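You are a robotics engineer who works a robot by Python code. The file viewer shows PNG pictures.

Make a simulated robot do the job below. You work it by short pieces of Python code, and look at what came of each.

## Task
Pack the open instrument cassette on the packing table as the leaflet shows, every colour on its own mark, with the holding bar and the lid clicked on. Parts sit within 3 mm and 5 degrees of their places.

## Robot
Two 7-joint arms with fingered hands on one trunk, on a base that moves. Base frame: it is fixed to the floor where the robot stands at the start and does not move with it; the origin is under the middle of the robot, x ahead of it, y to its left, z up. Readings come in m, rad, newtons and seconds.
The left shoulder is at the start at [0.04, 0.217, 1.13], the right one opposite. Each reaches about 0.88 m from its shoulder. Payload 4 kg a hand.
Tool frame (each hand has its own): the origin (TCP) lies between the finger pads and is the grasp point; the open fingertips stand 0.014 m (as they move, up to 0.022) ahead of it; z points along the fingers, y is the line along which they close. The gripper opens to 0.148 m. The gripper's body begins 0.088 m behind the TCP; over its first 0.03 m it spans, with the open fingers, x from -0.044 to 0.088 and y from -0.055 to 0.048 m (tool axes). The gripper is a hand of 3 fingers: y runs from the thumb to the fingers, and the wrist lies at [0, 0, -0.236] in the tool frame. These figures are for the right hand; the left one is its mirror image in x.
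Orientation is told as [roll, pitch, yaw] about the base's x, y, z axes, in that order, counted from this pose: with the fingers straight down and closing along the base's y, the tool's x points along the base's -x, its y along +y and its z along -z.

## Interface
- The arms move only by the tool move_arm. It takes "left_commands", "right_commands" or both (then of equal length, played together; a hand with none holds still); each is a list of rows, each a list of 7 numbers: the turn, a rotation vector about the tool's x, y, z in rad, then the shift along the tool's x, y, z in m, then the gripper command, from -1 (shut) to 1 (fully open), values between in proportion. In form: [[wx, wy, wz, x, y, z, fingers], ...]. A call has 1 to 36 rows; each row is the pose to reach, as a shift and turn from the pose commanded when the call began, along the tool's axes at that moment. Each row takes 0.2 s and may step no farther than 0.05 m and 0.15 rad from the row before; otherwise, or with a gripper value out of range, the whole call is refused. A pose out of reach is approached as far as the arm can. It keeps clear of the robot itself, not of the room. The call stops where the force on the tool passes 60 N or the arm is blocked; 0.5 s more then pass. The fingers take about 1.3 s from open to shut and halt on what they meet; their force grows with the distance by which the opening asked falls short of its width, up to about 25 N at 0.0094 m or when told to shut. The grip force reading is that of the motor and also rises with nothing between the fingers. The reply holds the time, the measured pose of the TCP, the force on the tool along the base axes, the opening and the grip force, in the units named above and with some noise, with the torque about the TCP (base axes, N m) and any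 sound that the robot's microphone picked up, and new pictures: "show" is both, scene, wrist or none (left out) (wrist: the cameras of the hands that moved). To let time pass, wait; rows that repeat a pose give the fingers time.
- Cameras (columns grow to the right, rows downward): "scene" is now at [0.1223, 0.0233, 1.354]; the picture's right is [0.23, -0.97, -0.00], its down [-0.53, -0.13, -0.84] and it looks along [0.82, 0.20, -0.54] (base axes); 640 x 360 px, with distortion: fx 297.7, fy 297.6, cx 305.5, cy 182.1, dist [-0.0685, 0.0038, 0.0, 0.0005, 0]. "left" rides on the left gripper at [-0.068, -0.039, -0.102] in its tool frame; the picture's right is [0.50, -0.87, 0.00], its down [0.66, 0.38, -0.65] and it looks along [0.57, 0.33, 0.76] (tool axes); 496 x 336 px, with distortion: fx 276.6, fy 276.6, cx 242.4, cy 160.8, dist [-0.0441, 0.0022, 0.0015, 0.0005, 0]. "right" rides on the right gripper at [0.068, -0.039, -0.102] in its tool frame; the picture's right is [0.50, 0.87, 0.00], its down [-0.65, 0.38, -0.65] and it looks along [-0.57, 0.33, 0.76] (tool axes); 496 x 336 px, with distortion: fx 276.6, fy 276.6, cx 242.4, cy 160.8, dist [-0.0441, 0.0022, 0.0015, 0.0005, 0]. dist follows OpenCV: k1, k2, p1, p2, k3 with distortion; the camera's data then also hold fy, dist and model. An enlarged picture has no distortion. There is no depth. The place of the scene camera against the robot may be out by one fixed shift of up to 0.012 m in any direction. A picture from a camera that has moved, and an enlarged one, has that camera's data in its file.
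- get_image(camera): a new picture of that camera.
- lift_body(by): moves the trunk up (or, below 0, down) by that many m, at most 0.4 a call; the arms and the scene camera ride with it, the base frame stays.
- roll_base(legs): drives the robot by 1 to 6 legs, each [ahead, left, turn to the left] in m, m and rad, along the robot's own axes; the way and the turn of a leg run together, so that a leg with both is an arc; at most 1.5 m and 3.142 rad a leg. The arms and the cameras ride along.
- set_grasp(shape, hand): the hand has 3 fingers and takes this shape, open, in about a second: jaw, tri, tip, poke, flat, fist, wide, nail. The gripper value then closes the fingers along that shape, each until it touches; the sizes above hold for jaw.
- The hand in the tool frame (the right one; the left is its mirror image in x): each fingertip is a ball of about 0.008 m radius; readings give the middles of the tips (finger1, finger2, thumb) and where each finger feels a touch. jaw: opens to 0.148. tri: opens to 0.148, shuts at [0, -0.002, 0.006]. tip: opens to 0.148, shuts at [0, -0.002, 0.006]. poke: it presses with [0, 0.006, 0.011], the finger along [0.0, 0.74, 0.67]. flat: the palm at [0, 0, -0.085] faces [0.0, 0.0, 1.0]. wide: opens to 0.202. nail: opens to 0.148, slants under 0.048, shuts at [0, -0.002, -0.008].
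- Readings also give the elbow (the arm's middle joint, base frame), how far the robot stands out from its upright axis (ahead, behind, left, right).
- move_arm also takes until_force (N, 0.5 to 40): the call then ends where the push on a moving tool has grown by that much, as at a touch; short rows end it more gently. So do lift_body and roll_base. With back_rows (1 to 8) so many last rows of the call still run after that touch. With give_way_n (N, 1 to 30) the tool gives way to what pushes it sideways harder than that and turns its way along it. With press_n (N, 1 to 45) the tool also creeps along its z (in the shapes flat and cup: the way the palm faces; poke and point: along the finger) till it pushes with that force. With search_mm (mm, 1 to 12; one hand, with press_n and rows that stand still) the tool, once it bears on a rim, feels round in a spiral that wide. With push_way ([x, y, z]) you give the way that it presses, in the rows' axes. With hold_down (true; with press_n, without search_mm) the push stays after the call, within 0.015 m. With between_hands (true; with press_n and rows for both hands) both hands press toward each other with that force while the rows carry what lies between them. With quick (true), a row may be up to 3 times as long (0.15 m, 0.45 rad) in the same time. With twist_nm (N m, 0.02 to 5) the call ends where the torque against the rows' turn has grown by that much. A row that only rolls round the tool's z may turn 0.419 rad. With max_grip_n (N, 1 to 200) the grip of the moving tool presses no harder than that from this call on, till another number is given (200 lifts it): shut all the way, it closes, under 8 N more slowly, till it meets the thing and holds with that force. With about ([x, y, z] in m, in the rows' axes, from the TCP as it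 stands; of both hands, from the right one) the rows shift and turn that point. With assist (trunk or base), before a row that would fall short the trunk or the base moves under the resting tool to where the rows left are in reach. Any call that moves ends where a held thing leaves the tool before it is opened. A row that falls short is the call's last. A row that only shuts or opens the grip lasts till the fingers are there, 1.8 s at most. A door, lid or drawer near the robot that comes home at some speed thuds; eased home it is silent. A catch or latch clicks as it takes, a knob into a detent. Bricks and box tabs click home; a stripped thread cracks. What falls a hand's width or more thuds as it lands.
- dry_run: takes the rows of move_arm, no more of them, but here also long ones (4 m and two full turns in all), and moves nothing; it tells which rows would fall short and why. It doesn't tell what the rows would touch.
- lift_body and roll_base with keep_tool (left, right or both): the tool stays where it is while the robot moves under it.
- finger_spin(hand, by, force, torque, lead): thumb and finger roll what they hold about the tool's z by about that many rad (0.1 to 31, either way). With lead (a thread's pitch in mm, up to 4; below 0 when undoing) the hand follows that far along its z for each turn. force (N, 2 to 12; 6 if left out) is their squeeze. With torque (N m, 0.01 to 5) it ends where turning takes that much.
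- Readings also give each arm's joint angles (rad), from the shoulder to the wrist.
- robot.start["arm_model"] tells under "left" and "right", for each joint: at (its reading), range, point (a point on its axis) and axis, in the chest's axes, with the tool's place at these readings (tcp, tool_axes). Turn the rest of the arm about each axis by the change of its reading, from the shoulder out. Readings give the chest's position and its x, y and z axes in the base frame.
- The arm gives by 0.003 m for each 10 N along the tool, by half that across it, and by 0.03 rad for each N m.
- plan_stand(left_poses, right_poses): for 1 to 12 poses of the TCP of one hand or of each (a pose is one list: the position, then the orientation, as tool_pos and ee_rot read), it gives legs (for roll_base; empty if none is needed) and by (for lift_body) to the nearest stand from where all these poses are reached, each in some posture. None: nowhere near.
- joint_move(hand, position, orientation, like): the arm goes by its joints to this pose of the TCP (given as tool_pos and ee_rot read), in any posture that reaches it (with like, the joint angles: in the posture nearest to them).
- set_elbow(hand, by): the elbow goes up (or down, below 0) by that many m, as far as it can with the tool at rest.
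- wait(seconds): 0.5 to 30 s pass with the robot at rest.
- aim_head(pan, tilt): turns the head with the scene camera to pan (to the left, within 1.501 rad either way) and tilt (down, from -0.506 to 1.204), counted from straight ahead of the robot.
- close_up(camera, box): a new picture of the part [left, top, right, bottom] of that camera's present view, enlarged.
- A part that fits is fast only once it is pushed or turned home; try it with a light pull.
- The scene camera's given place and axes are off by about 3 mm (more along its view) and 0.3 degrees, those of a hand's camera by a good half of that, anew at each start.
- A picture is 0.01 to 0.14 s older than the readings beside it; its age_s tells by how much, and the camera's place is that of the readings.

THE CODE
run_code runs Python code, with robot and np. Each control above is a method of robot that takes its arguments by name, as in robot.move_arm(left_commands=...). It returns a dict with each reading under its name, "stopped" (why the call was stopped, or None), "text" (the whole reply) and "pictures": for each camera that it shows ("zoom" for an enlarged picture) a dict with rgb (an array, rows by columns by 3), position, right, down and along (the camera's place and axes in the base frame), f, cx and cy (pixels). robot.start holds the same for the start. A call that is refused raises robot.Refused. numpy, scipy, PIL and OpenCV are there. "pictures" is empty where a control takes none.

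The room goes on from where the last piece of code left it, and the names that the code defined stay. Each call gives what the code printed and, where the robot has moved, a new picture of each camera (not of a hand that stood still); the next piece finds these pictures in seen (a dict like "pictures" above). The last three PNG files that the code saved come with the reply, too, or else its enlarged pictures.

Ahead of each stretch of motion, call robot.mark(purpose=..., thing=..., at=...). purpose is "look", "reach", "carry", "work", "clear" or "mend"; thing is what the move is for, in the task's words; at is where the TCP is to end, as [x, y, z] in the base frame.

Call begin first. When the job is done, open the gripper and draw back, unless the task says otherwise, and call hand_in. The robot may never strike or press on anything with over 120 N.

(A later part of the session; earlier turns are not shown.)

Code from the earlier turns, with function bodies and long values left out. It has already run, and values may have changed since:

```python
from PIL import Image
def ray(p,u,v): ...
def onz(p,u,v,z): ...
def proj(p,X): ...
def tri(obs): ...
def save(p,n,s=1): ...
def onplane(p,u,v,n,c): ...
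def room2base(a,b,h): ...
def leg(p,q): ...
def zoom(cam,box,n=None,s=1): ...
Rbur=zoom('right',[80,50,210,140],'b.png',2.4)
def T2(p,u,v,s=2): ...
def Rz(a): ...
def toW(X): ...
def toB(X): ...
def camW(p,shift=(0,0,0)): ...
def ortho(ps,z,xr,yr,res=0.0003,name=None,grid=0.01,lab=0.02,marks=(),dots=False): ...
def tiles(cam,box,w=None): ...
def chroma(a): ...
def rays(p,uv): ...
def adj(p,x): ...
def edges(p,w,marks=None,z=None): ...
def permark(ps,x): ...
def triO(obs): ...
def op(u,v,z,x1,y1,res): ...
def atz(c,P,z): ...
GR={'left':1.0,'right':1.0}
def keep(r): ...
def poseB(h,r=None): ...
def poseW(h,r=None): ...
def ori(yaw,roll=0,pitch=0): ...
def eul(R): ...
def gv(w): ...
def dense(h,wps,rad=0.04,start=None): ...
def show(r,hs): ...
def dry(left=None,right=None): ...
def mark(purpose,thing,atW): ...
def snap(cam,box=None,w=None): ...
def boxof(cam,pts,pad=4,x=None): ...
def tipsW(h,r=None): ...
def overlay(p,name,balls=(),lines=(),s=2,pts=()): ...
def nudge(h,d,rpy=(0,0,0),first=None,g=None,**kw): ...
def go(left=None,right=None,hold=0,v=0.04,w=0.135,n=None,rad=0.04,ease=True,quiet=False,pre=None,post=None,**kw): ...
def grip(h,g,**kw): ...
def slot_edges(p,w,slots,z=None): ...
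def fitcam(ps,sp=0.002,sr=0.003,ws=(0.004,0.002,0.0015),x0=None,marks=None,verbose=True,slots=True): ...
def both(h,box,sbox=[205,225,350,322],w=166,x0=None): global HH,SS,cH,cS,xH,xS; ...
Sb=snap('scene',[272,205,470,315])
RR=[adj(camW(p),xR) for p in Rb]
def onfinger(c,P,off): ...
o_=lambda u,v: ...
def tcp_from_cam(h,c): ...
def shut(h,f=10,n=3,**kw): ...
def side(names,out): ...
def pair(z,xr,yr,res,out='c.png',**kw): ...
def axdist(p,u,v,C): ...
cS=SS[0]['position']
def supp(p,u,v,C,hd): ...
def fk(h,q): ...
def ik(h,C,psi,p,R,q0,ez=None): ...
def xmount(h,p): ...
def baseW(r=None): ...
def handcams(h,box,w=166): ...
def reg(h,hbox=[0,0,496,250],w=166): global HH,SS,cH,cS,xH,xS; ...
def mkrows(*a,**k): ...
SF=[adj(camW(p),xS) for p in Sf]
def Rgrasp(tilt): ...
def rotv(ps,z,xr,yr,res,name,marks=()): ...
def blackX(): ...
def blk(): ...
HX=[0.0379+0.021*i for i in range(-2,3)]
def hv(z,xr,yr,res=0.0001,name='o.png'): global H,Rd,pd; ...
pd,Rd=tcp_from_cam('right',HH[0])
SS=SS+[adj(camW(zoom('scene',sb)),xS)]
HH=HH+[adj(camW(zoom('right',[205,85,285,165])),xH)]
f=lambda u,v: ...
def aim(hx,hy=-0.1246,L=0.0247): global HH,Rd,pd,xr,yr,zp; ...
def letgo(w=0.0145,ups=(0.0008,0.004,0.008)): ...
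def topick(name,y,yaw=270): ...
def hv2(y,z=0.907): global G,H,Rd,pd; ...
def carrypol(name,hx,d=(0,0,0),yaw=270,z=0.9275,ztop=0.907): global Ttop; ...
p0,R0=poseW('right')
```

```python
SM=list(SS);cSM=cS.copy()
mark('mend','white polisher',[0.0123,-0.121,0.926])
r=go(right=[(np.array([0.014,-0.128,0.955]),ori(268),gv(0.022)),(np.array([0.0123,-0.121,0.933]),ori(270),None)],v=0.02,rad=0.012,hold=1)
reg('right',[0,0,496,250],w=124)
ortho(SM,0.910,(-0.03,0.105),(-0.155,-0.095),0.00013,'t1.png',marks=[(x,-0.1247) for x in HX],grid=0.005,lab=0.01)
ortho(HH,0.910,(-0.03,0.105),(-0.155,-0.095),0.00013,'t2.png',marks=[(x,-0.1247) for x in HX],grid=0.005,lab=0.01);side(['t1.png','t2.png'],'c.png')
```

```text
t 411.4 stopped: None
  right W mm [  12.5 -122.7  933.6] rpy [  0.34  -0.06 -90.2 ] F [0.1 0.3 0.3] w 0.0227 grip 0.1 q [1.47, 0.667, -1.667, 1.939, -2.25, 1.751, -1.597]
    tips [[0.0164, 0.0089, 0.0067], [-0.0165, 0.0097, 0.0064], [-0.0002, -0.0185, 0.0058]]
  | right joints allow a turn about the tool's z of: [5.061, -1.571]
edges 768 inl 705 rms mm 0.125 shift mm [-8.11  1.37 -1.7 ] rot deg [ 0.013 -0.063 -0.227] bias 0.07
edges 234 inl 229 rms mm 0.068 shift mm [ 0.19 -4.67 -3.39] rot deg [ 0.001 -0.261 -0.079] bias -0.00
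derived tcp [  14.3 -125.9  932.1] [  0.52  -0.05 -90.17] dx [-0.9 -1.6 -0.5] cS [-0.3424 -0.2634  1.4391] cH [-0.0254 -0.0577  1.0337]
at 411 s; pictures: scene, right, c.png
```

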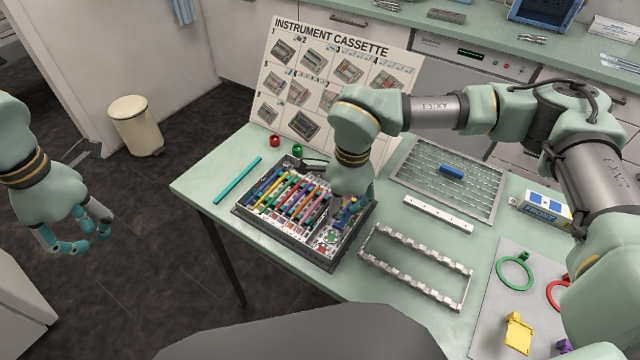

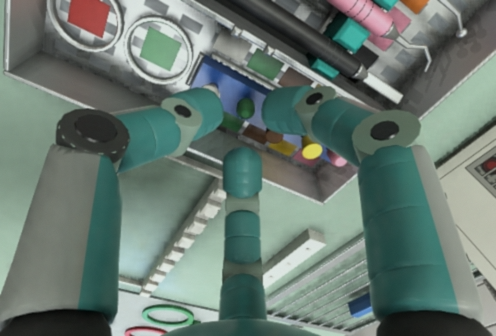

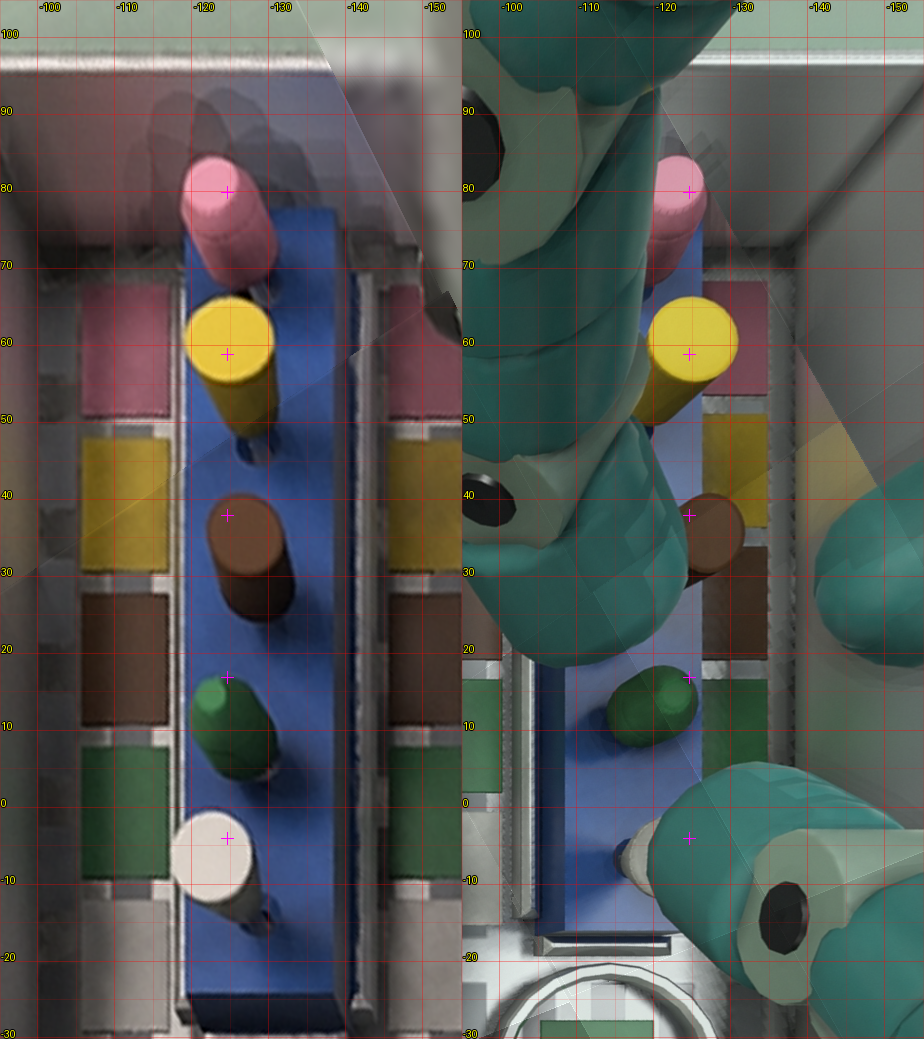

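```python
r=nudge('right',[0,-0.5,-10],until_force=1.2,v=0.003)
def polv(xr=(-0.025,0.03),z=0.910):
    global pd,Rd
    reg('right',[0,0,496,250],w=124);pd,Rd=tcp_from_cam('right',HH[0])
    ortho(HH,z,xr,(-0.145,-0.10),0.00008,'t2.png',marks=[(x-0.0002,-0.1247) for x in HX],grid=0.005,lab=0.01)
    ortho(SS,z,xr,(-0.145,-0.10),0.00008,'t1.png',marks=[(x-0.0002,-0.1247) for x in HX],grid=0.005,lab=0.01);side(['t1.png','t2.png'],'c.png')
polv()
```

```text
t 413.2 stopped: stopped in row 6 (right hand): the force on the tool changed by as much as was asked; the commanded pose now lies on the row's line, as far along as the tool got
  right W mm [  12.7 -120.1  925.5] rpy [  0.23  -0.06 -90.2 ] F [0.1 0.  1.6] w 0.0227 grip 0.0 q [1.457, 0.665, -1.672, 1.929, -2.255, 1.737, -1.597]
    tips [[0.0164, 0.0089, 0.0067], [-0.0165, 0.0097, 0.0064], [-0.0002, -0.0185, 0.0058]]
  | right_touch: [-, -, [-0.0041, -0.0203, 0.0156]]
  | right joints allow a turn about the tool's z of: [5.061, -1.571]
  | stopped in row 6 (right hand): the force on the tool changed by as much as was asked; the commanded pose now lies on the row's line, as far along as the tool got
edges 755 inl 697 rms mm 0.133 shift mm [-8.17  1.59 -1.72] rot deg [-0.    -0.068 -0.222] bias 0.07
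edges 224 inl 220 rms mm 0.053 shift mm [ 1.64 -4.74 -2.63] rot deg [ 0.003 -0.206  0.068] bias 0.01
derived tcp [  15.2 -125.2  924.5] [  0.43  -0.07 -90.18] dx [ 0.5 -1.6  0.3] cS [-0.3425 -0.2632  1.4391] cH [-0.0243 -0.057   1.0262]
at 413 s; pictures: scene, right, c.png
```

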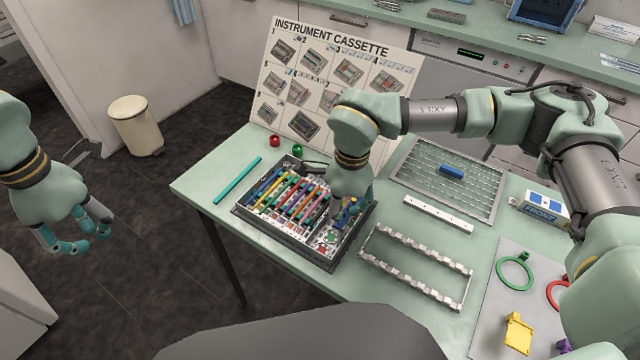

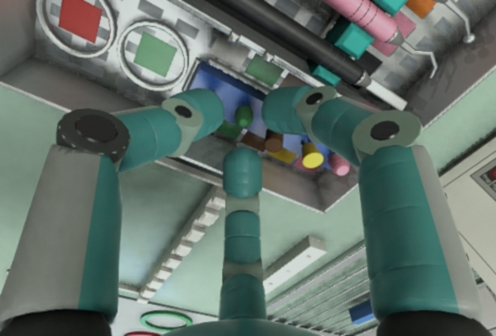

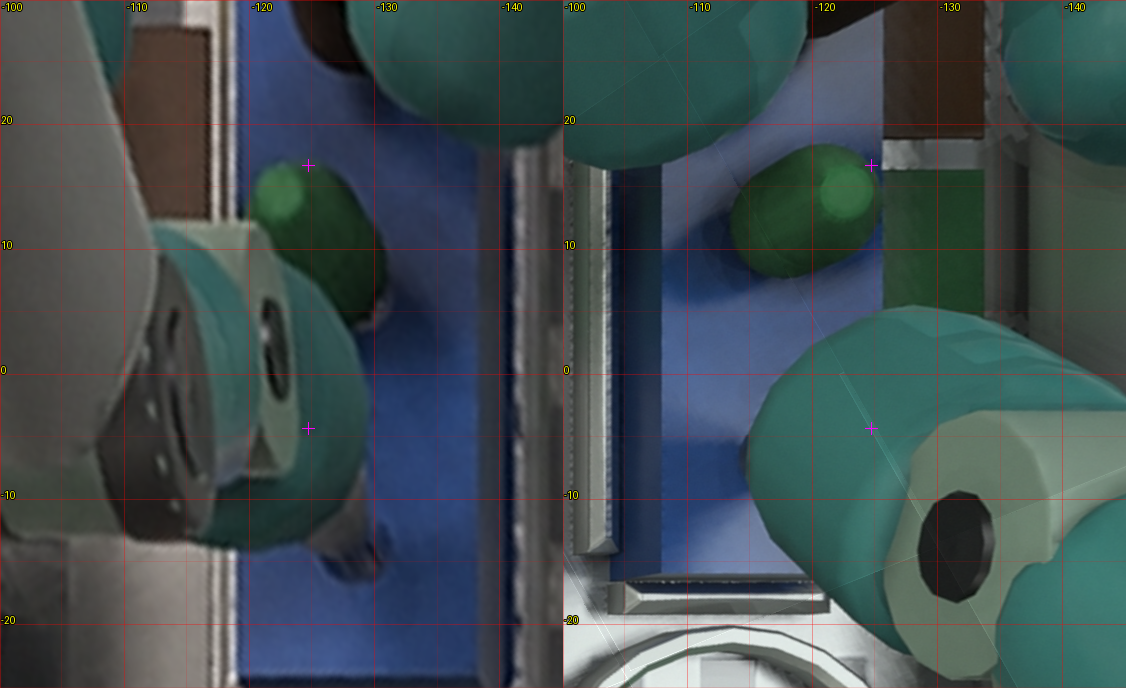

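```python
r=nudge('right',[2.1,-2.3,-0.7],v=0.001,hold=1)
polv()
```

```text
t 414.6 stopped: None
  right W mm [  15.3 -124.3  924.9] rpy [  0.23   0.06 -90.2 ] F [-0.7  0.4  3.9] w 0.0236 grip 0.0 q [1.456, 0.674, -1.674, 1.932, -2.255, 1.731, -1.6]
    tips [[0.0164, 0.0089, 0.0067], [-0.0165, 0.0097, 0.0064], [-0.0004, -0.0174, 0.005]]
  | right_touch: [-, -, [0.002, -0.0198, 0.0138]]
  | right joints allow a turn about the tool's z of: [5.061, -1.571]
edges 710 inl 661 rms mm 0.132 shift mm [-8.16  1.56 -1.75] rot deg [-0.    -0.067 -0.225] bias 0.07
edges 215 inl 209 rms mm 0.054 shift mm [-0.35 -4.36 -2.35] rot deg [-0.012 -0.242  0.04 ] bias 0.00
derived tcp [  17.  -127.7  924.2] [  0.38   0.   -90.17] dx [-1.4 -1.3  0.5] cS [-0.3428 -0.2633  1.4391] cH [-0.0225 -0.0596  1.0259]
at 415 s; pictures: scene, right, c.png
```

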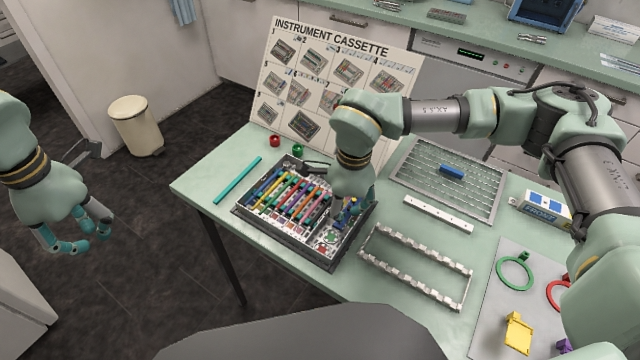

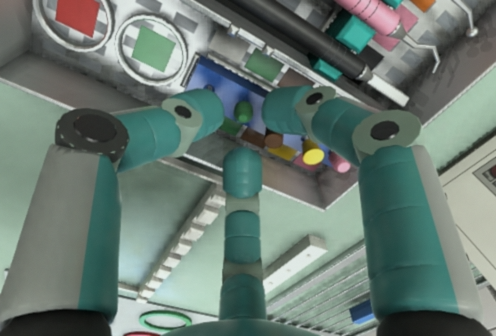

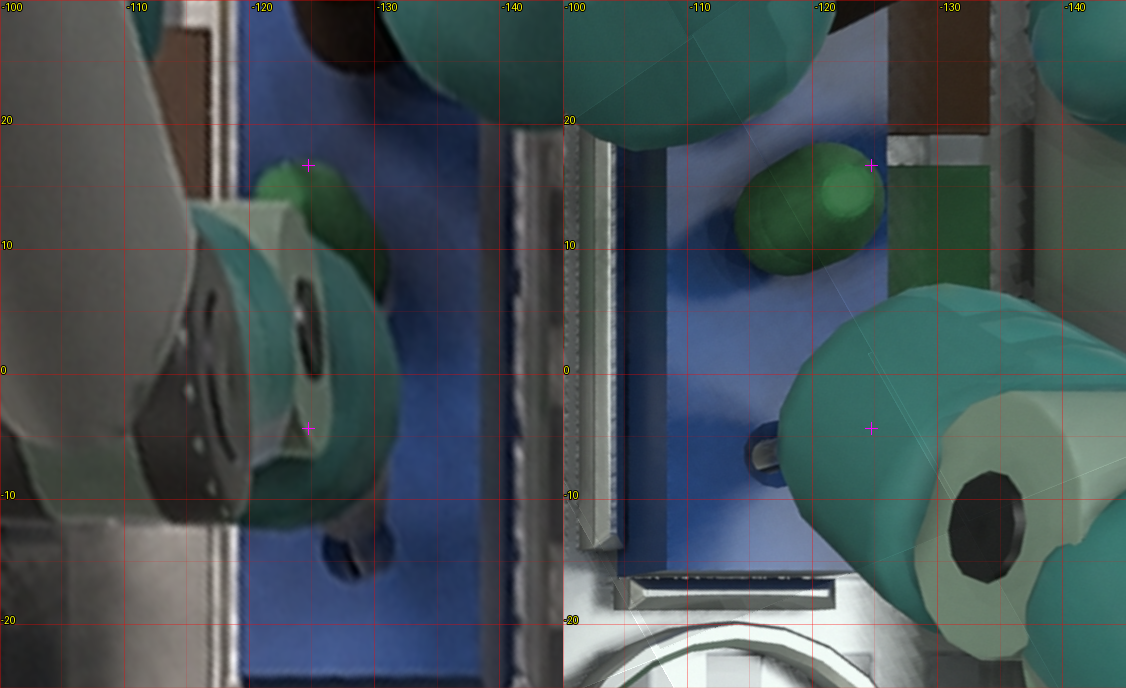

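```python
p0,R0=poseW('right')
r=go(right=[(p0+np.array([0,0,0.006]),R0,None),(p0+np.array([0.0205,0.002,0.008]),R0,None)],v=0.004,rad=0.001,hold=1)
polv()
```

```text
t 417.0 stopped: None
  right W mm [  34.1 -120.8  934.4] rpy [  0.34  -0.06 -90.2 ] F [-0.9 -0.4  0.4] w 0.022 grip 0.0 q [1.482, 0.686, -1.676, 1.88, -2.225, 1.733, -1.669]
    tips [[0.0164, 0.0089, 0.0067], [-0.0165, 0.0097, 0.0064], [-0.0002, -0.0189, 0.0063]]
  | right joints allow a turn about the tool's z of: [5.061, -1.396]
edges 906 inl 847 rms mm 0.137 shift mm [-7.92  1.51 -1.38] rot deg [ 0.001 -0.038 -0.213] bias 0.07
edges 224 inl 219 rms mm 0.073 shift mm [ 0.76 -3.73 -1.89] rot deg [-0.032 -0.238  0.005] bias -0.02
derived tcp [  36.7 -125.   932.4] [  0.48  -0.05 -90.15] dx [-0.3 -0.6  1. ] cS [-0.3422 -0.2634  1.4394] cH [-0.003  -0.0568  1.034 ]
at 417 s; pictures: scene, right, c.png
```

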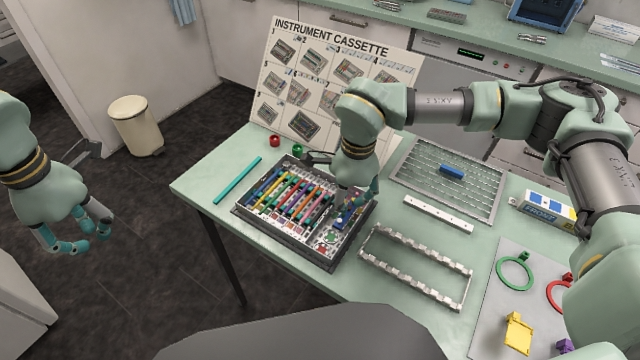

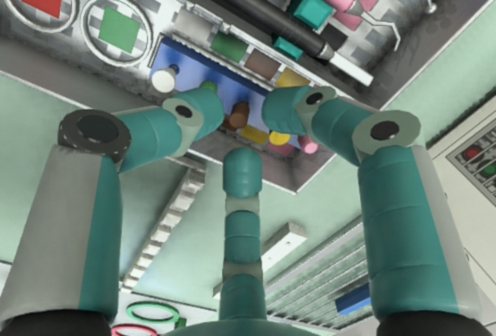

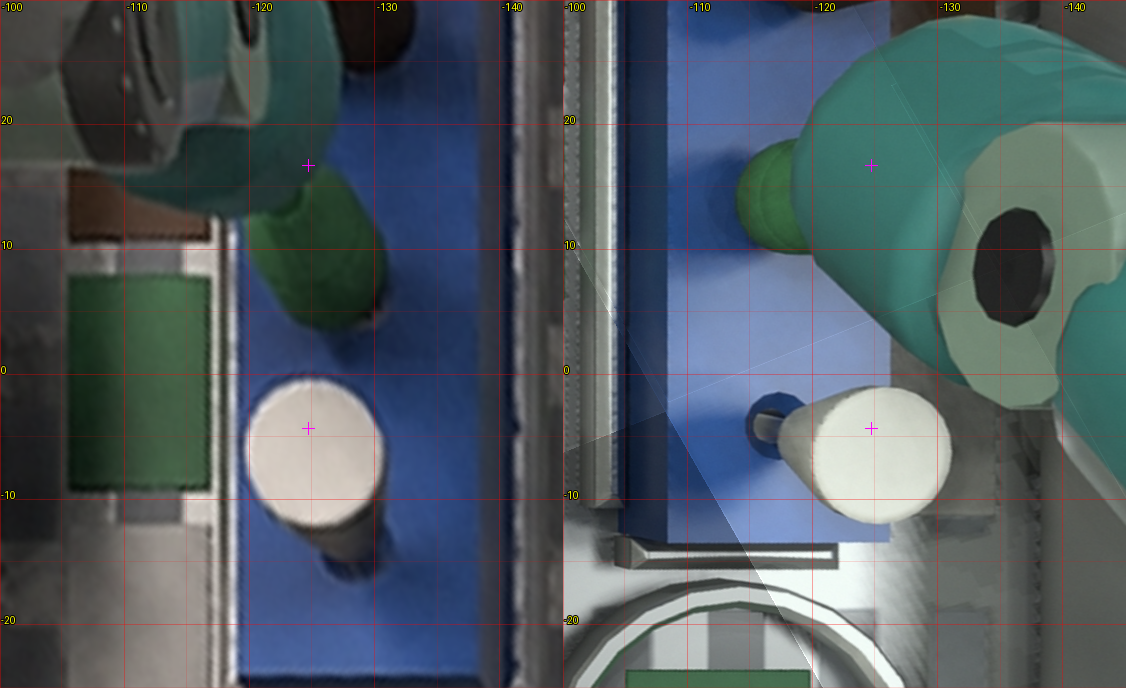

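```python
def walk(o,path,depth=0,out=None,seen_=None):
    if out is None: out=[];seen_=set()
    if id(o) in seen_ or depth>3: return out
    seen_.add(id(o))
    if isinstance(o,dict):
        if 'rgb' in o and 'position' in o: out.append((path,o));return out
        for k,v in list(o.items()): walk(v,path+'.'+str(k),depth+1,out,seen_)
    elif isinstance(o,(list,tuple)) and len(o)<200:
        for i,v in enumerate(o):
            if isinstance(v,(dict,list,tuple)): walk(v,path+'[%d]'%i,depth+1,out,seen_)
    return out
allp=[];sn=set()
for k,v in list(globals().items()):
    if k.startswith('_') or k in('allp',): continue
    if isinstance(v,(dict,list,tuple)): walk(v,k,0,allp,sn)
Pw=np.array([[0.148,-0.329,0.907]])
cands=[]
for path,p in allp:
    for fr in ('W','B'):
        try:
            q=p if fr=='W' else camW(p)
            uv=proj(q,Pw)[0];h,w=p['rgb'].shape[:2];dist=(Pw[0]-q['position'])@q['along']
            if dist>0 and 5<uv[0]<w-5 and 5<uv[1]<h-5: cands.append((path,fr,q));print(path,fr,np.round(q['position'],3),'mm/px',round(dist/q['f']*1e3,2))
        except Exception as e: pass
```

```text
seen.scene W [1.205 0.385 1.442] mm/px 4.04
seen.scene B [-0.334 -0.265  1.441] mm/px 2.15
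seen.right B [-0.004 -0.053  1.036] mm/px 1.1
S0 B [0.589 0.406 1.353] mm/px 2.95
S1 B [0.572 0.441 1.366] mm/px 2.3
S2[0] W [-0.343 -0.263  1.439] mm/px 2.17
S2[0] B [0.946 0.819 1.439] mm/px 4.43
last.pictures.right B [0.299 0.541 1.182] mm/px 2.51
S3 B [-0.229  0.601  1.451] mm/px 2.85
L1 W [ 1.18  -0.466  1.345] mm/px 3.09
L1 B [-0.567  0.554  1.344] mm/px 3.71
Z1 B [-0.229  0.601  1.451] mm/px 1.7
Z2 B [-0.567  0.554  1.344] mm/px 1.76
S4 W [1.17  0.228 1.442] mm/px 3.33
S4 B [-0.348 -0.105  1.441] mm/px 2.4
Zrest B [-0.348 -0.105  1.441] mm/px 0.81
Rbur B [-0.101 -0.285  1.281] mm/px 0.41
Rlid B [-0.101 -0.285  1.281] mm/px 0.73
Zh B [-0.348 -0.105  1.441] mm/px 1.05
Zh2 W [0.988 0.474 1.281] mm/px 3.69
Zh2 B [-0.101 -0.285  1.281] mm/px 1.57
SS[0] W [-0.342 -0.263  1.439] mm/px 2.17
SS[0] B [0.945 0.82  1.439] mm/px 4.43
RR[0] W [-0.098 -0.285  1.278] mm/px 1.44
RR[0] B [0.706 0.766 1.277] mm/px 3.85
RR[4] W [-0.098 -0.285  1.278] mm/px 0.31
LOG[2][2][0] B [0.071 0.068 1.039] mm/px 1.08
LOG[3][2][0] B [0.076 0.068 1.027] mm/px 1.05
LOG[4][2][0] B [0.075 0.07  1.02 ] mm/px 1.05
Sa[0] W [1.277 0.715 1.446] mm/px 4.13
Sa[0] B [-0.304 -0.602  1.445] mm/px 2.5
LL[0] W [0.072 0.067 1.039] mm/px 1.08
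HH[0] W [-0.003 -0.057  1.034] mm/px 1.09
Ra[0] W [0.987 0.476 1.282] mm/px 3.44
Ra[0] B [-0.1   -0.286  1.281] mm/px 1.46
Sb[0] W [1.17  0.228 1.447] mm/px 3.34
Sb[0] B [-0.348 -0.105  1.446] mm/px 2.41
Sb[2] B [-0.348 -0.105  1.446] mm/px 0.42
H[0] W [ 0.112 -0.263  1.009] mm/px 0.46
H[6] W [ 0.112 -0.263  1.009] mm/px 0.09
H[7] W [ 0.112 -0.263  1.009] mm/px 0.1
H[10] W [ 0.112 -0.263  1.009] mm/px 0.09
H[11] W [ 0.112 -0.263  1.009] mm/px 0.09
S_ W [-0.356 -0.101  1.444] mm/px 2.43
S_ B [1.008 0.669 1.444] mm/px 4.11
RF W [-0.099 -0.284  1.278] mm/px 1.44
RF B [0.707 0.766 1.277] mm/px 3.86
S4w W [-0.356 -0.1    1.439] mm/px 2.42
S4w B [1.008 0.668 1.439] mm/px 4.1
Rp W [ 0.067 -0.464  1.124] mm/px 0.79
Sf[0] W [1.205 0.385 1.44 ] mm/px 4.04
Sf[0] B [-0.334 -0.265  1.439] mm/px 2.15
SF[0] W [-0.342 -0.265  1.437] mm/px 2.16
SF[0] B [0.944 0.821 1.437] mm/px 4.43
SF[1] W [-0.342 -0.265  1.437] mm/px 0.38
SF[2] W [-0.342 -0.265  1.437] mm/px 0.38
S3w W [-0.229  0.601  1.451] mm/px 2.85
Hp[0] W [ 0.11  -0.198  1.009] mm/px 0.59
Hp[13] W [ 0.11  -0.198  1.009] mm/px 0.12
Hp[14] W [ 0.11  -0.198  1.009] mm/px 0.12
SM[0] W [-0.342 -0.264  1.439] mm/px 2.17
SM[0] B [0.945 0.82  1.438] mm/px 4.43
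at 417 s; pictures: none, as the robot has not moved
```

```python
names=[]
for i,(nm,q) in enumerate([('Rbur',camW(Rbur)),('RR',RR),('Sb',[camW(p) for p in Sb]),('SF',SF)]):
    ortho(q,0.907,(0.125,0.17),(-0.385,-0.215),0.00016,'t%d.png'%i,grid=0.005,lab=0.01);names.append('t%d.png'%i)
ims=[Image.open(n) for n in names];im=Image.new('RGB',(ims[0].width,sum(i.height for i in ims)));y=0
for i in ims: im.paste(i,(0,y));y+=i.height
im.save('c.png')
import os
for n in names: os.remove(n)
```

```text
at 417 s; pictures: c.png
```

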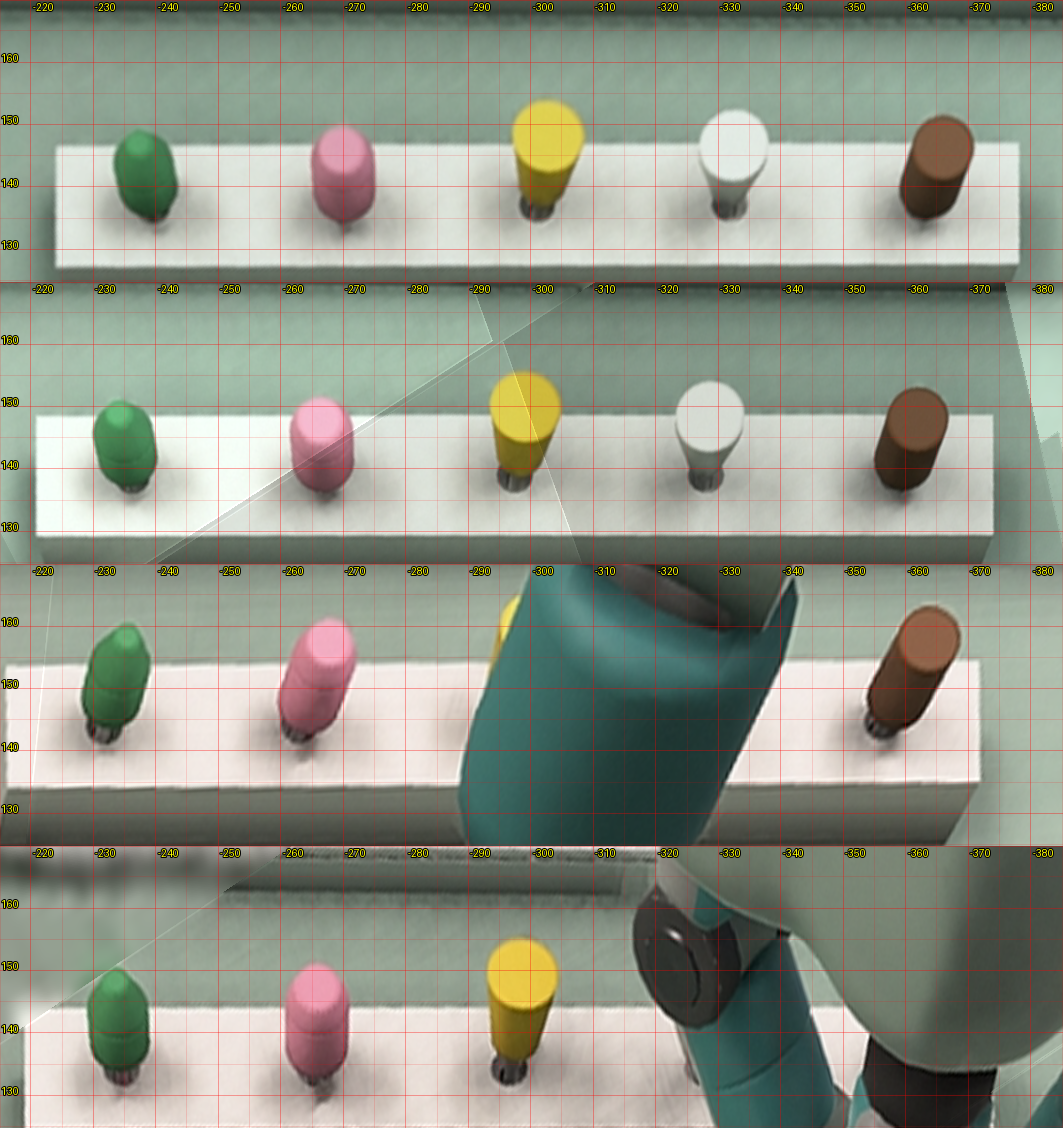

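```python
p0,R0=poseW('right')
r=go(right=[(np.array([-0.0035,-0.1246,0.9335]),ori(270),None),(np.array([-0.0035,-0.1246,0.9215]),ori(270),None)],v=0.008,rad=0.003,until_force=2)
polv((-0.035,0.025))
```

```text
t 419.7 stopped: None
  right W mm [  -3.2 -125.6  922. ] rpy [  0.     0.29 -90.14] F [-0.6  0.2  0.6] w 0.022 grip 0.1 q [1.442, 0.661, -1.677, 1.981, -2.276, 1.728, -1.536]
    tips [[0.0164, 0.0089, 0.0067], [-0.0165, 0.0097, 0.0064], [-0.0002, -0.0189, 0.0063]]
  | right joints allow a turn about the tool's z of: [5.061, -1.571]
edges 632 inl 579 rms mm 0.139 shift mm [-8.48  1.78 -1.79] rot deg [-0.02  -0.1   -0.236] bias 0.07
edges 237 inl 230 rms mm 0.055 shift mm [ 1.05 -3.69 -3.08] rot deg [-0.008 -0.242  0.149] bias -0.01
derived tcp [  -1.  -129.6  919.4] [  0.18   0.27 -90.15] dx [-0.  -0.6 -0.2] cS [-0.3429 -0.263   1.439 ] cH [-0.0402 -0.062   1.0216]
at 420 s; pictures: scene, right, c.png
```

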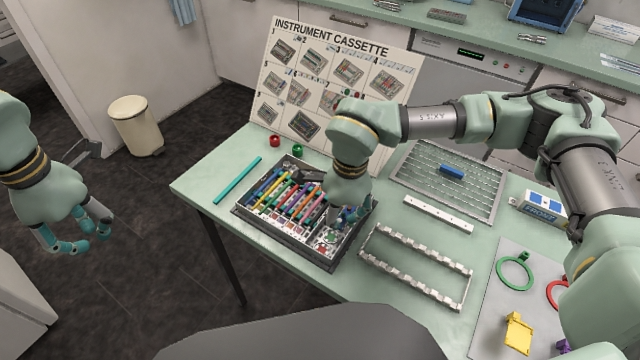

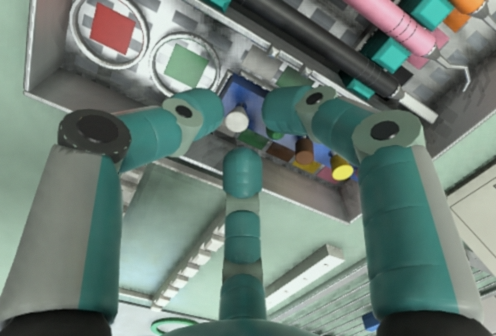

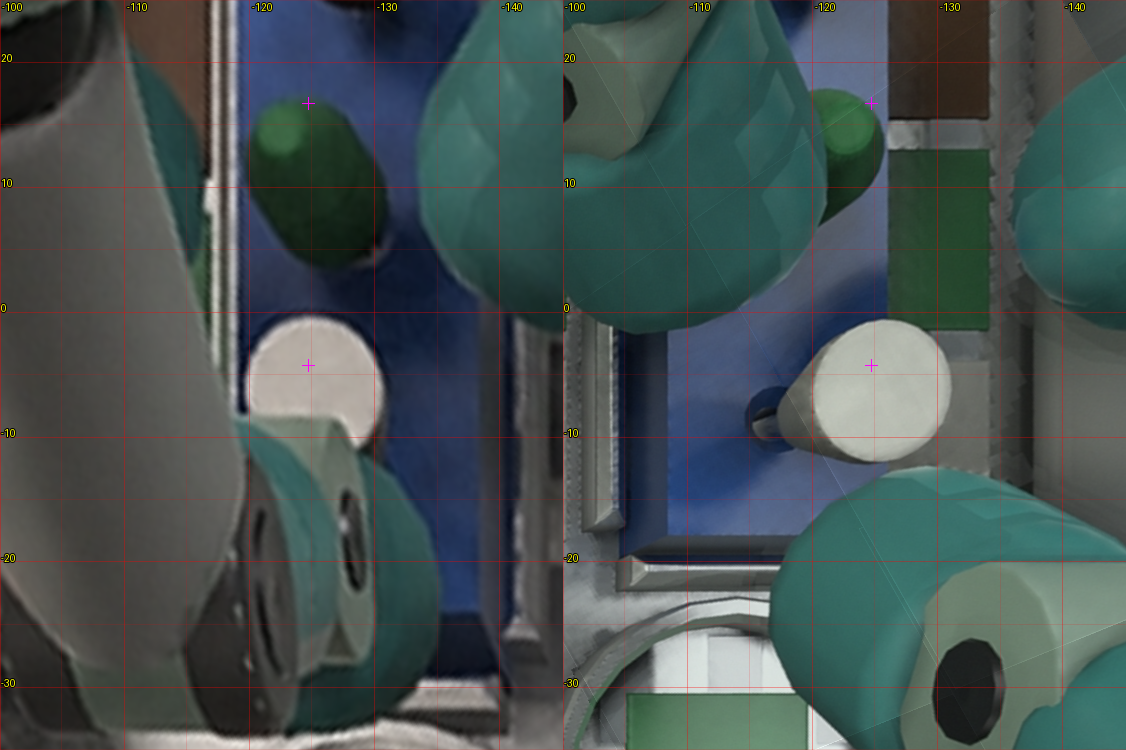

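```python
r=nudge('right',[4.2,0.3,0],v=0.0012)
polv((-0.035,0.025))
```

```text
t 421.2 stopped: None
  right W mm [   2.4 -125.4  920.1] rpy [  0.     0.29 -90.14] F [-0.2  0.2 -0.2] w 0.022 grip 0.1 q [1.443, 0.665, -1.677, 1.967, -2.271, 1.723, -1.55]
    tips [[0.0164, 0.0089, 0.0067], [-0.0165, 0.0097, 0.0064], [-0.0002, -0.0189, 0.0063]]
  | right joints allow a turn about the tool's z of: [5.061, -1.571]
edges 649 inl 603 rms mm 0.135 shift mm [-8.38  1.57 -1.75] rot deg [ 0.003 -0.077 -0.236] bias 0.07
edges 226 inl 224 rms mm 0.058 shift mm [ 0.33 -4.72 -2.94] rot deg [ 0.02  -0.22   0.017] bias 0.00
derived tcp [   3.7 -129.   919.1] [  0.19   0.28 -90.15] dx [-0.8 -1.6 -0. ] cS [-0.3427 -0.2632  1.439 ] cH [-0.0355 -0.0613  1.0213]
at 421 s; pictures: scene, right, c.png
```

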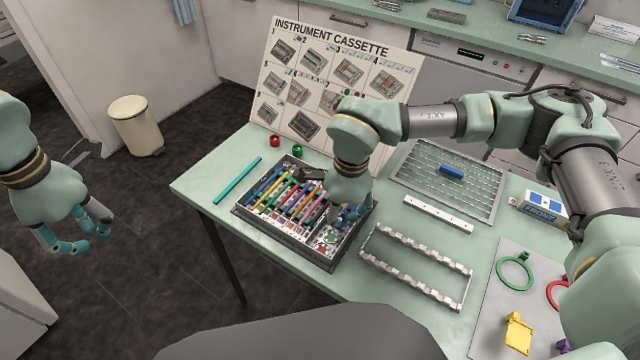

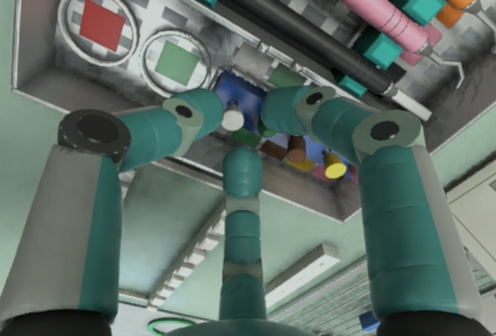

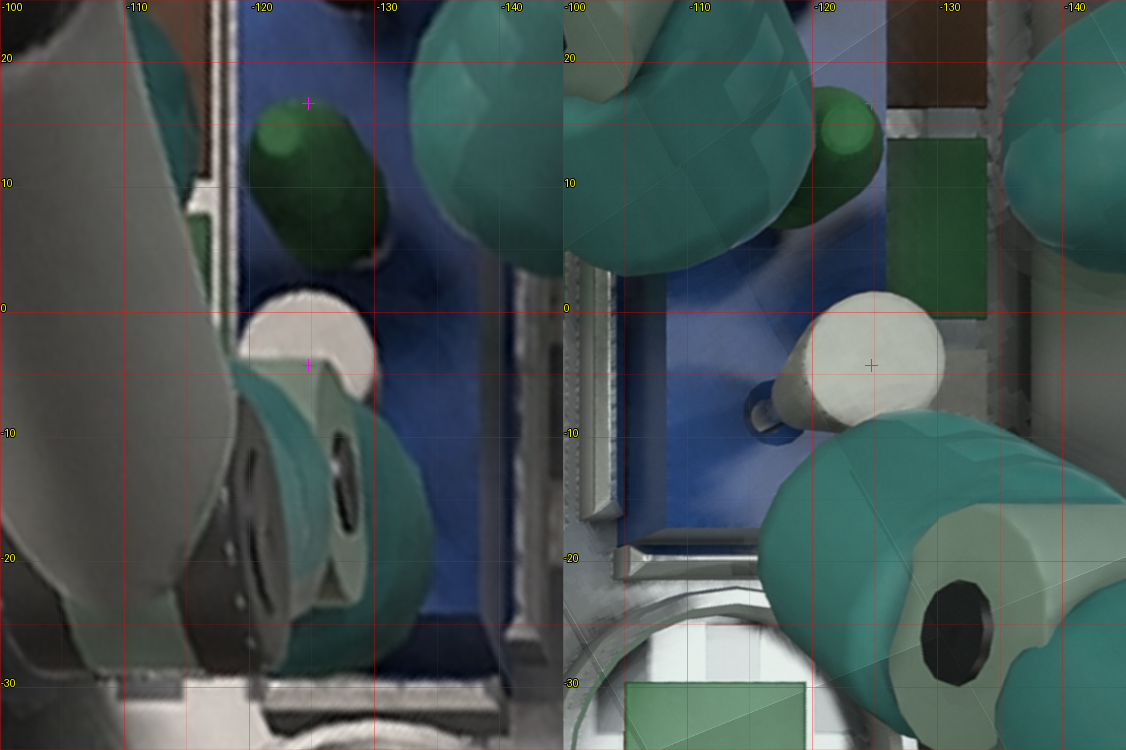

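```python
p0,R0=poseW('right')
r=go(right=[(p0+np.array([-0.004,0,0.003]),R0,None),(p0+np.array([0.0,0.001,0.02]),R0,None),(p0+np.array([0.03,0.003,0.03]),R0,None)],v=0.006,rad=0.003)
polv((-0.035,0.025));os.rename('c.png','c1.png')
keep(robot.wait(seconds=20))
polv((-0.035,0.025))
```

```text
t 423.8 stopped: None
  right W mm [  30.8 -120.9  950. ] rpy [  0.     0.29 -90.14] F [ 0.3 -0.4 -0.2] w 0.022 grip 0.0 q [1.515, 0.693, -1.67, 1.902, -2.199, 1.747, -1.663]
    tips [[0.0164, 0.0089, 0.0067], [-0.0165, 0.0097, 0.0064], [-0.0002, -0.0189, 0.0063]]
  | right joints allow a turn about the tool's z of: [5.061, -1.396]
edges 952 inl 898 rms mm 0.135 shift mm [-8.04  1.53 -1.62] rot deg [ 0.003 -0.056 -0.214] bias 0.07
edges 276 inl 266 rms mm 0.057 shift mm [-0.18 -3.93 -2.31] rot deg [-0.066 -0.213  0.069] bias -0.03
derived tcp [  33.5 -125.8  948.5] [  0.19   0.31 -90.14] dx [-1.3 -0.8  0.6] cS [-0.3422 -0.2634  1.4392] cH [-0.0056 -0.0583  1.0507]
edges 983 inl 925 rms mm 0.134 shift mm [-7.92  1.42 -1.48] rot deg [ 0.005 -0.043 -0.215] bias 0.06
edges 275 inl 265 rms mm 0.060 shift mm [-0.19 -4.   -2.32] rot deg [-0.07  -0.217  0.07 ] bias -0.03
derived tcp [  33.4 -125.7  948.5] [  0.22   0.32 -90.13] dx [-1.3 -0.9  0.6] cS [-0.3422 -0.2634  1.4393] cH [-0.0058 -0.0582  1.0508]
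at 444 s; pictures: scene, right, c1.png, c.png
```

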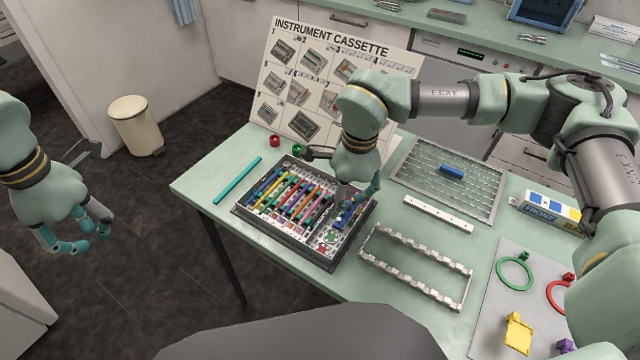

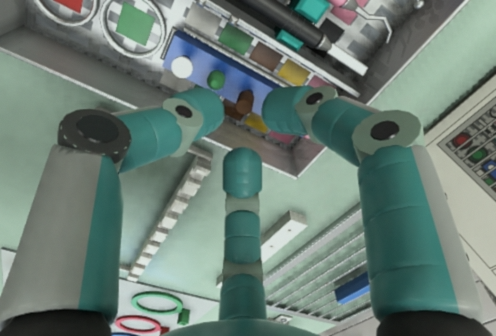

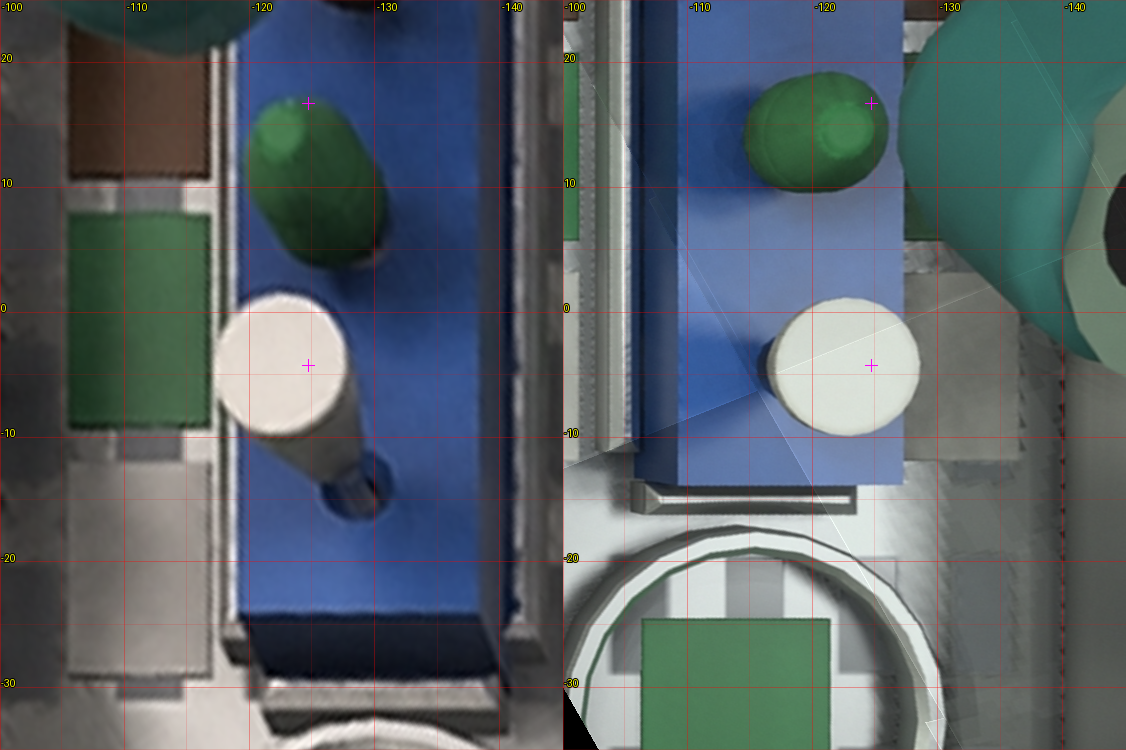

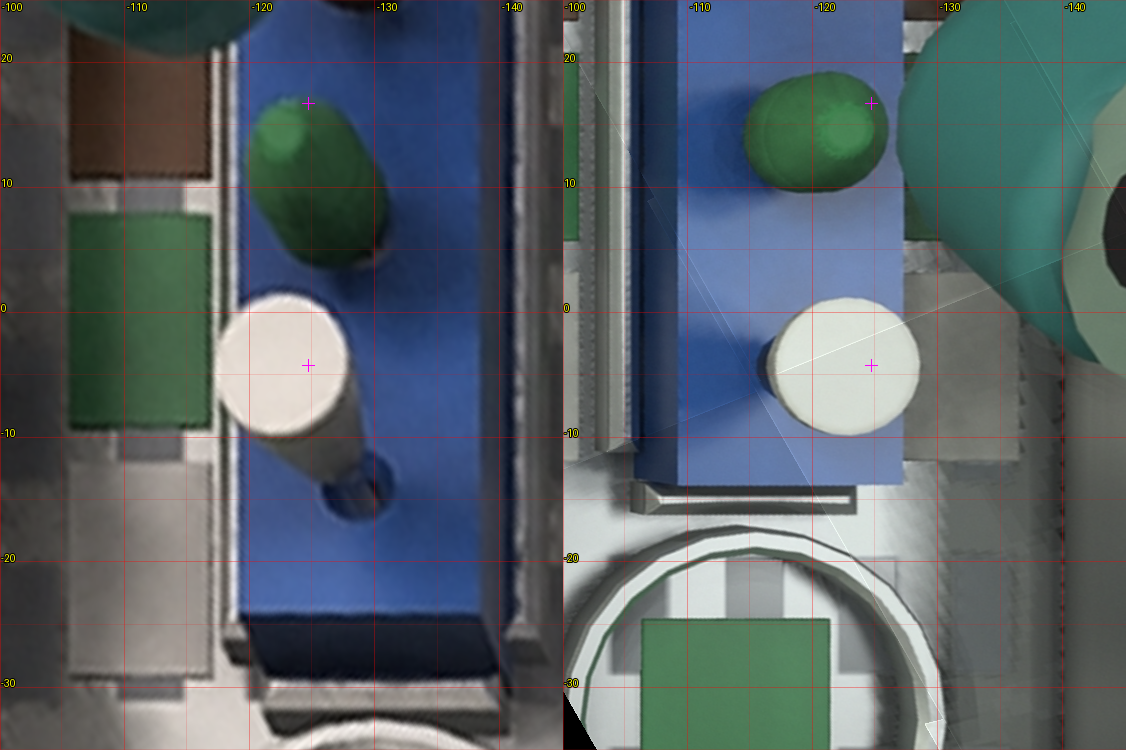

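```python
mark('mend','brown polisher',[0.025,-0.135,0.925])
r=keep(robot.set_grasp(shape='poke',hand='right'));show(r,['right']);print(r['text'][-600:])
sb=boxof('scene',[[x,y,z] for x in(-0.04,0.1) for y in(-0.06,-0.19) for z in (0.9,1.02)],pad=2)
zoom('scene',sb,'z.png',2)
```

```text
t 445.4 stopped: None
  right W mm [  30.7 -120.9  950.1] rpy [  0.     0.29 -90.14] F [-0.6 -0.5 -0.4] w 0.0 grip 0.1 q [1.515, 0.693, -1.67, 1.902, -2.201, 1.747, -1.663]
    tips [[0.0153, 0.008, -0.0306], [-0.0157, 0.0089, -0.0306], [-0.0002, 0.0046, 0.0048]]
rist_torque: [-0.01, 0.02, -0.01]
right_width: 0.0
right_finger_force: 0.1
right_shape: poke
right_fingertips: [[0.0153, 0.008, -0.0306], [-0.0157, 0.0089, -0.0306], [-0.0002, 0.0046, 0.0048]]
right_joint angles: [1.515, 0.693, -1.67, 1.902, -2.201, 1.747, -1.663]
right_elbow: [0.8106, 0.64, 1.2244]
trunk travel left (down, up): [-0.413, 0.093]
robot x, y, heading: [1.311, 0.4218, -2.649]
stands out: [0.547, 0.276, 0.586, 0.492]
chest position: [1.3056, 0.4195, 1.2411]
chest axes: [[-0.8828, -0.4698, -0.0043], [0.4698, -0.8828, -0.0005], [-0.0036, -0.0025, 1.0]]
head pan, tilt: [-0.199, 0.848]
at 445 s; pictures: scene, right, z.png
```

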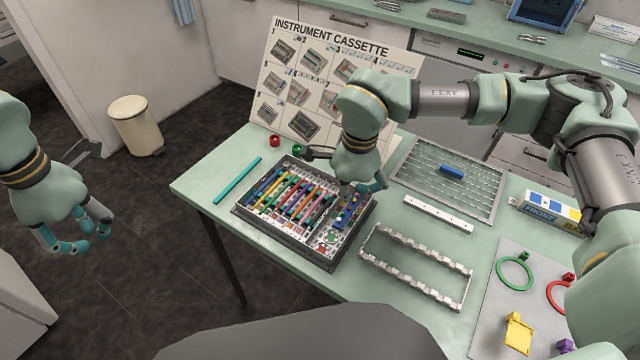

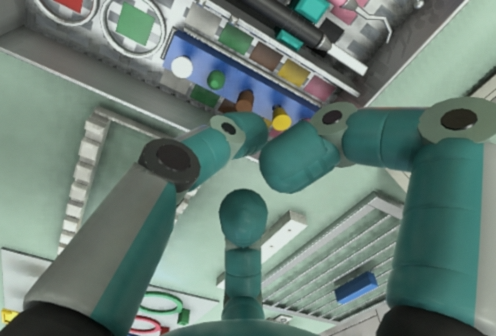

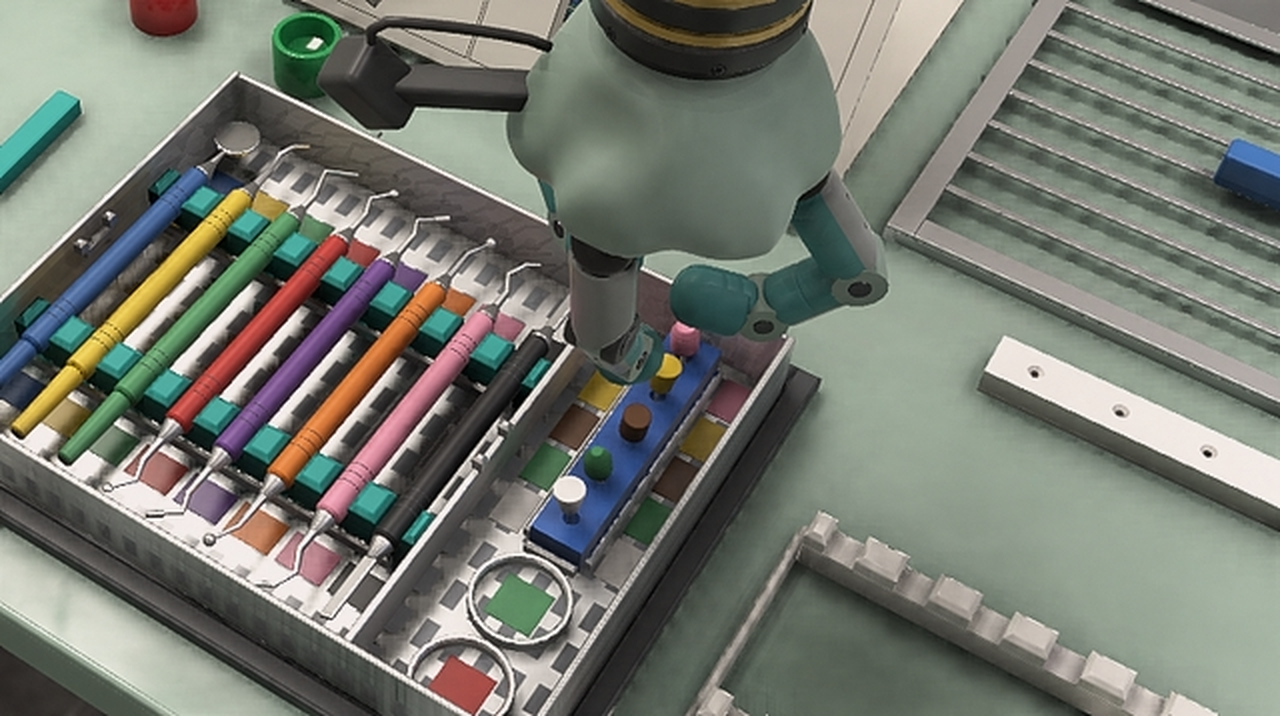

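```python
TC=np.array([0.0023,0.0031,0.0048])
HXm=[x-0.0002 for x in HX];HY=-0.1247
def offy(yaw):
    a=np.radians(yaw);return np.array([3.6*np.cos(a+0.35)+0.3,3.6*np.sin(a+0.35)-0.3,-1.7])*1e-3
def pview(i,pad=0.024):
    global pd,Rd,tc
    reg('right',[0,0,496,250],w=124);pd,Rd=tcp_from_cam('right',HH[0]);tc=pd+Rd@TC;print('thumb centre',np.round(tc*1e3,1))
    xr=(HXm[i]-pad,HXm[i]+pad);yr=(HY-0.02,HY+0.02)
    for ps,n in((SS,'t1.png'),(HH,'t2.png')): ortho(ps,0.910,xr,yr,0.00007,n,marks=[(x,HY) for x in HXm],grid=0.0025,lab=0.005)
    side(['t1.png','t2.png'],'c.png')
def tostart(c,yaw,i,via=None,g=None):
    p0,R0=poseW('right');R1=ori(yaw);p1=np.array(c)-R1@TC-offy(yaw)
    wp=([(np.r_[p0[:2]-0.003*R0[:2,1],0.934],R0,None)] if p0[2]<0.93 else [])+[(np.r_[p1[:2],0.934],R1,None),(p1,R1,None)]
    r=go(right=wp,v=0.008,w=0.135,rad=0.004,hold=1)
    pview(i)
print(offy(270),offy(0),offy(150),offy(90),GR)
tostart([0.0275,-0.1401,0.9125],330,2)
```

```text
[ 0.0015 -0.0037 -0.0017] [ 0.0037  0.0009 -0.0017] [-0.0032  0.0003 -0.0017] [-0.0009  0.0031 -0.0017] {'left': -0.7297297297297297, 'right': -0.7027027027027026}
t 448.2 stopped: None
  right W mm [  25.9 -144.8  918.7] rpy [ -0.29   0.   -30.1 ] F [0.1 0.8 0.9] w 0.0 grip 0.1 q [1.552, 0.717, -1.838, 1.957, -2.157, 1.571, -2.601]
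    tips [[0.0168, 0.0094, -0.0321], [-0.0171, 0.0081, -0.0312], [-0.0004, -0.0001, 0.0069]]
  | right joints allow a turn about the tool's z of: [6.109, -0.524]
edges 752 inl 711 rms mm 0.138 shift mm [-7.92  1.27 -1.62] rot deg [ 0.029 -0.043 -0.217] bias 0.06
edges 197 inl 184 rms mm 0.111 shift mm [ 3.12 -1.07 -2.73] rot deg [ 0.174 -0.209  0.076] bias 0.01
derived tcp [  29.9 -144.5  917.1] [  0.02  -0.07 -29.96] dx [-0.1 -0.5  0.2] cS [-0.3422 -0.2636  1.4407] cH [-0.0486 -0.1443  1.019 ]
thumb centre [  29.5 -140.7  912.3]
at 448 s; pictures: scene, right, c.png
```

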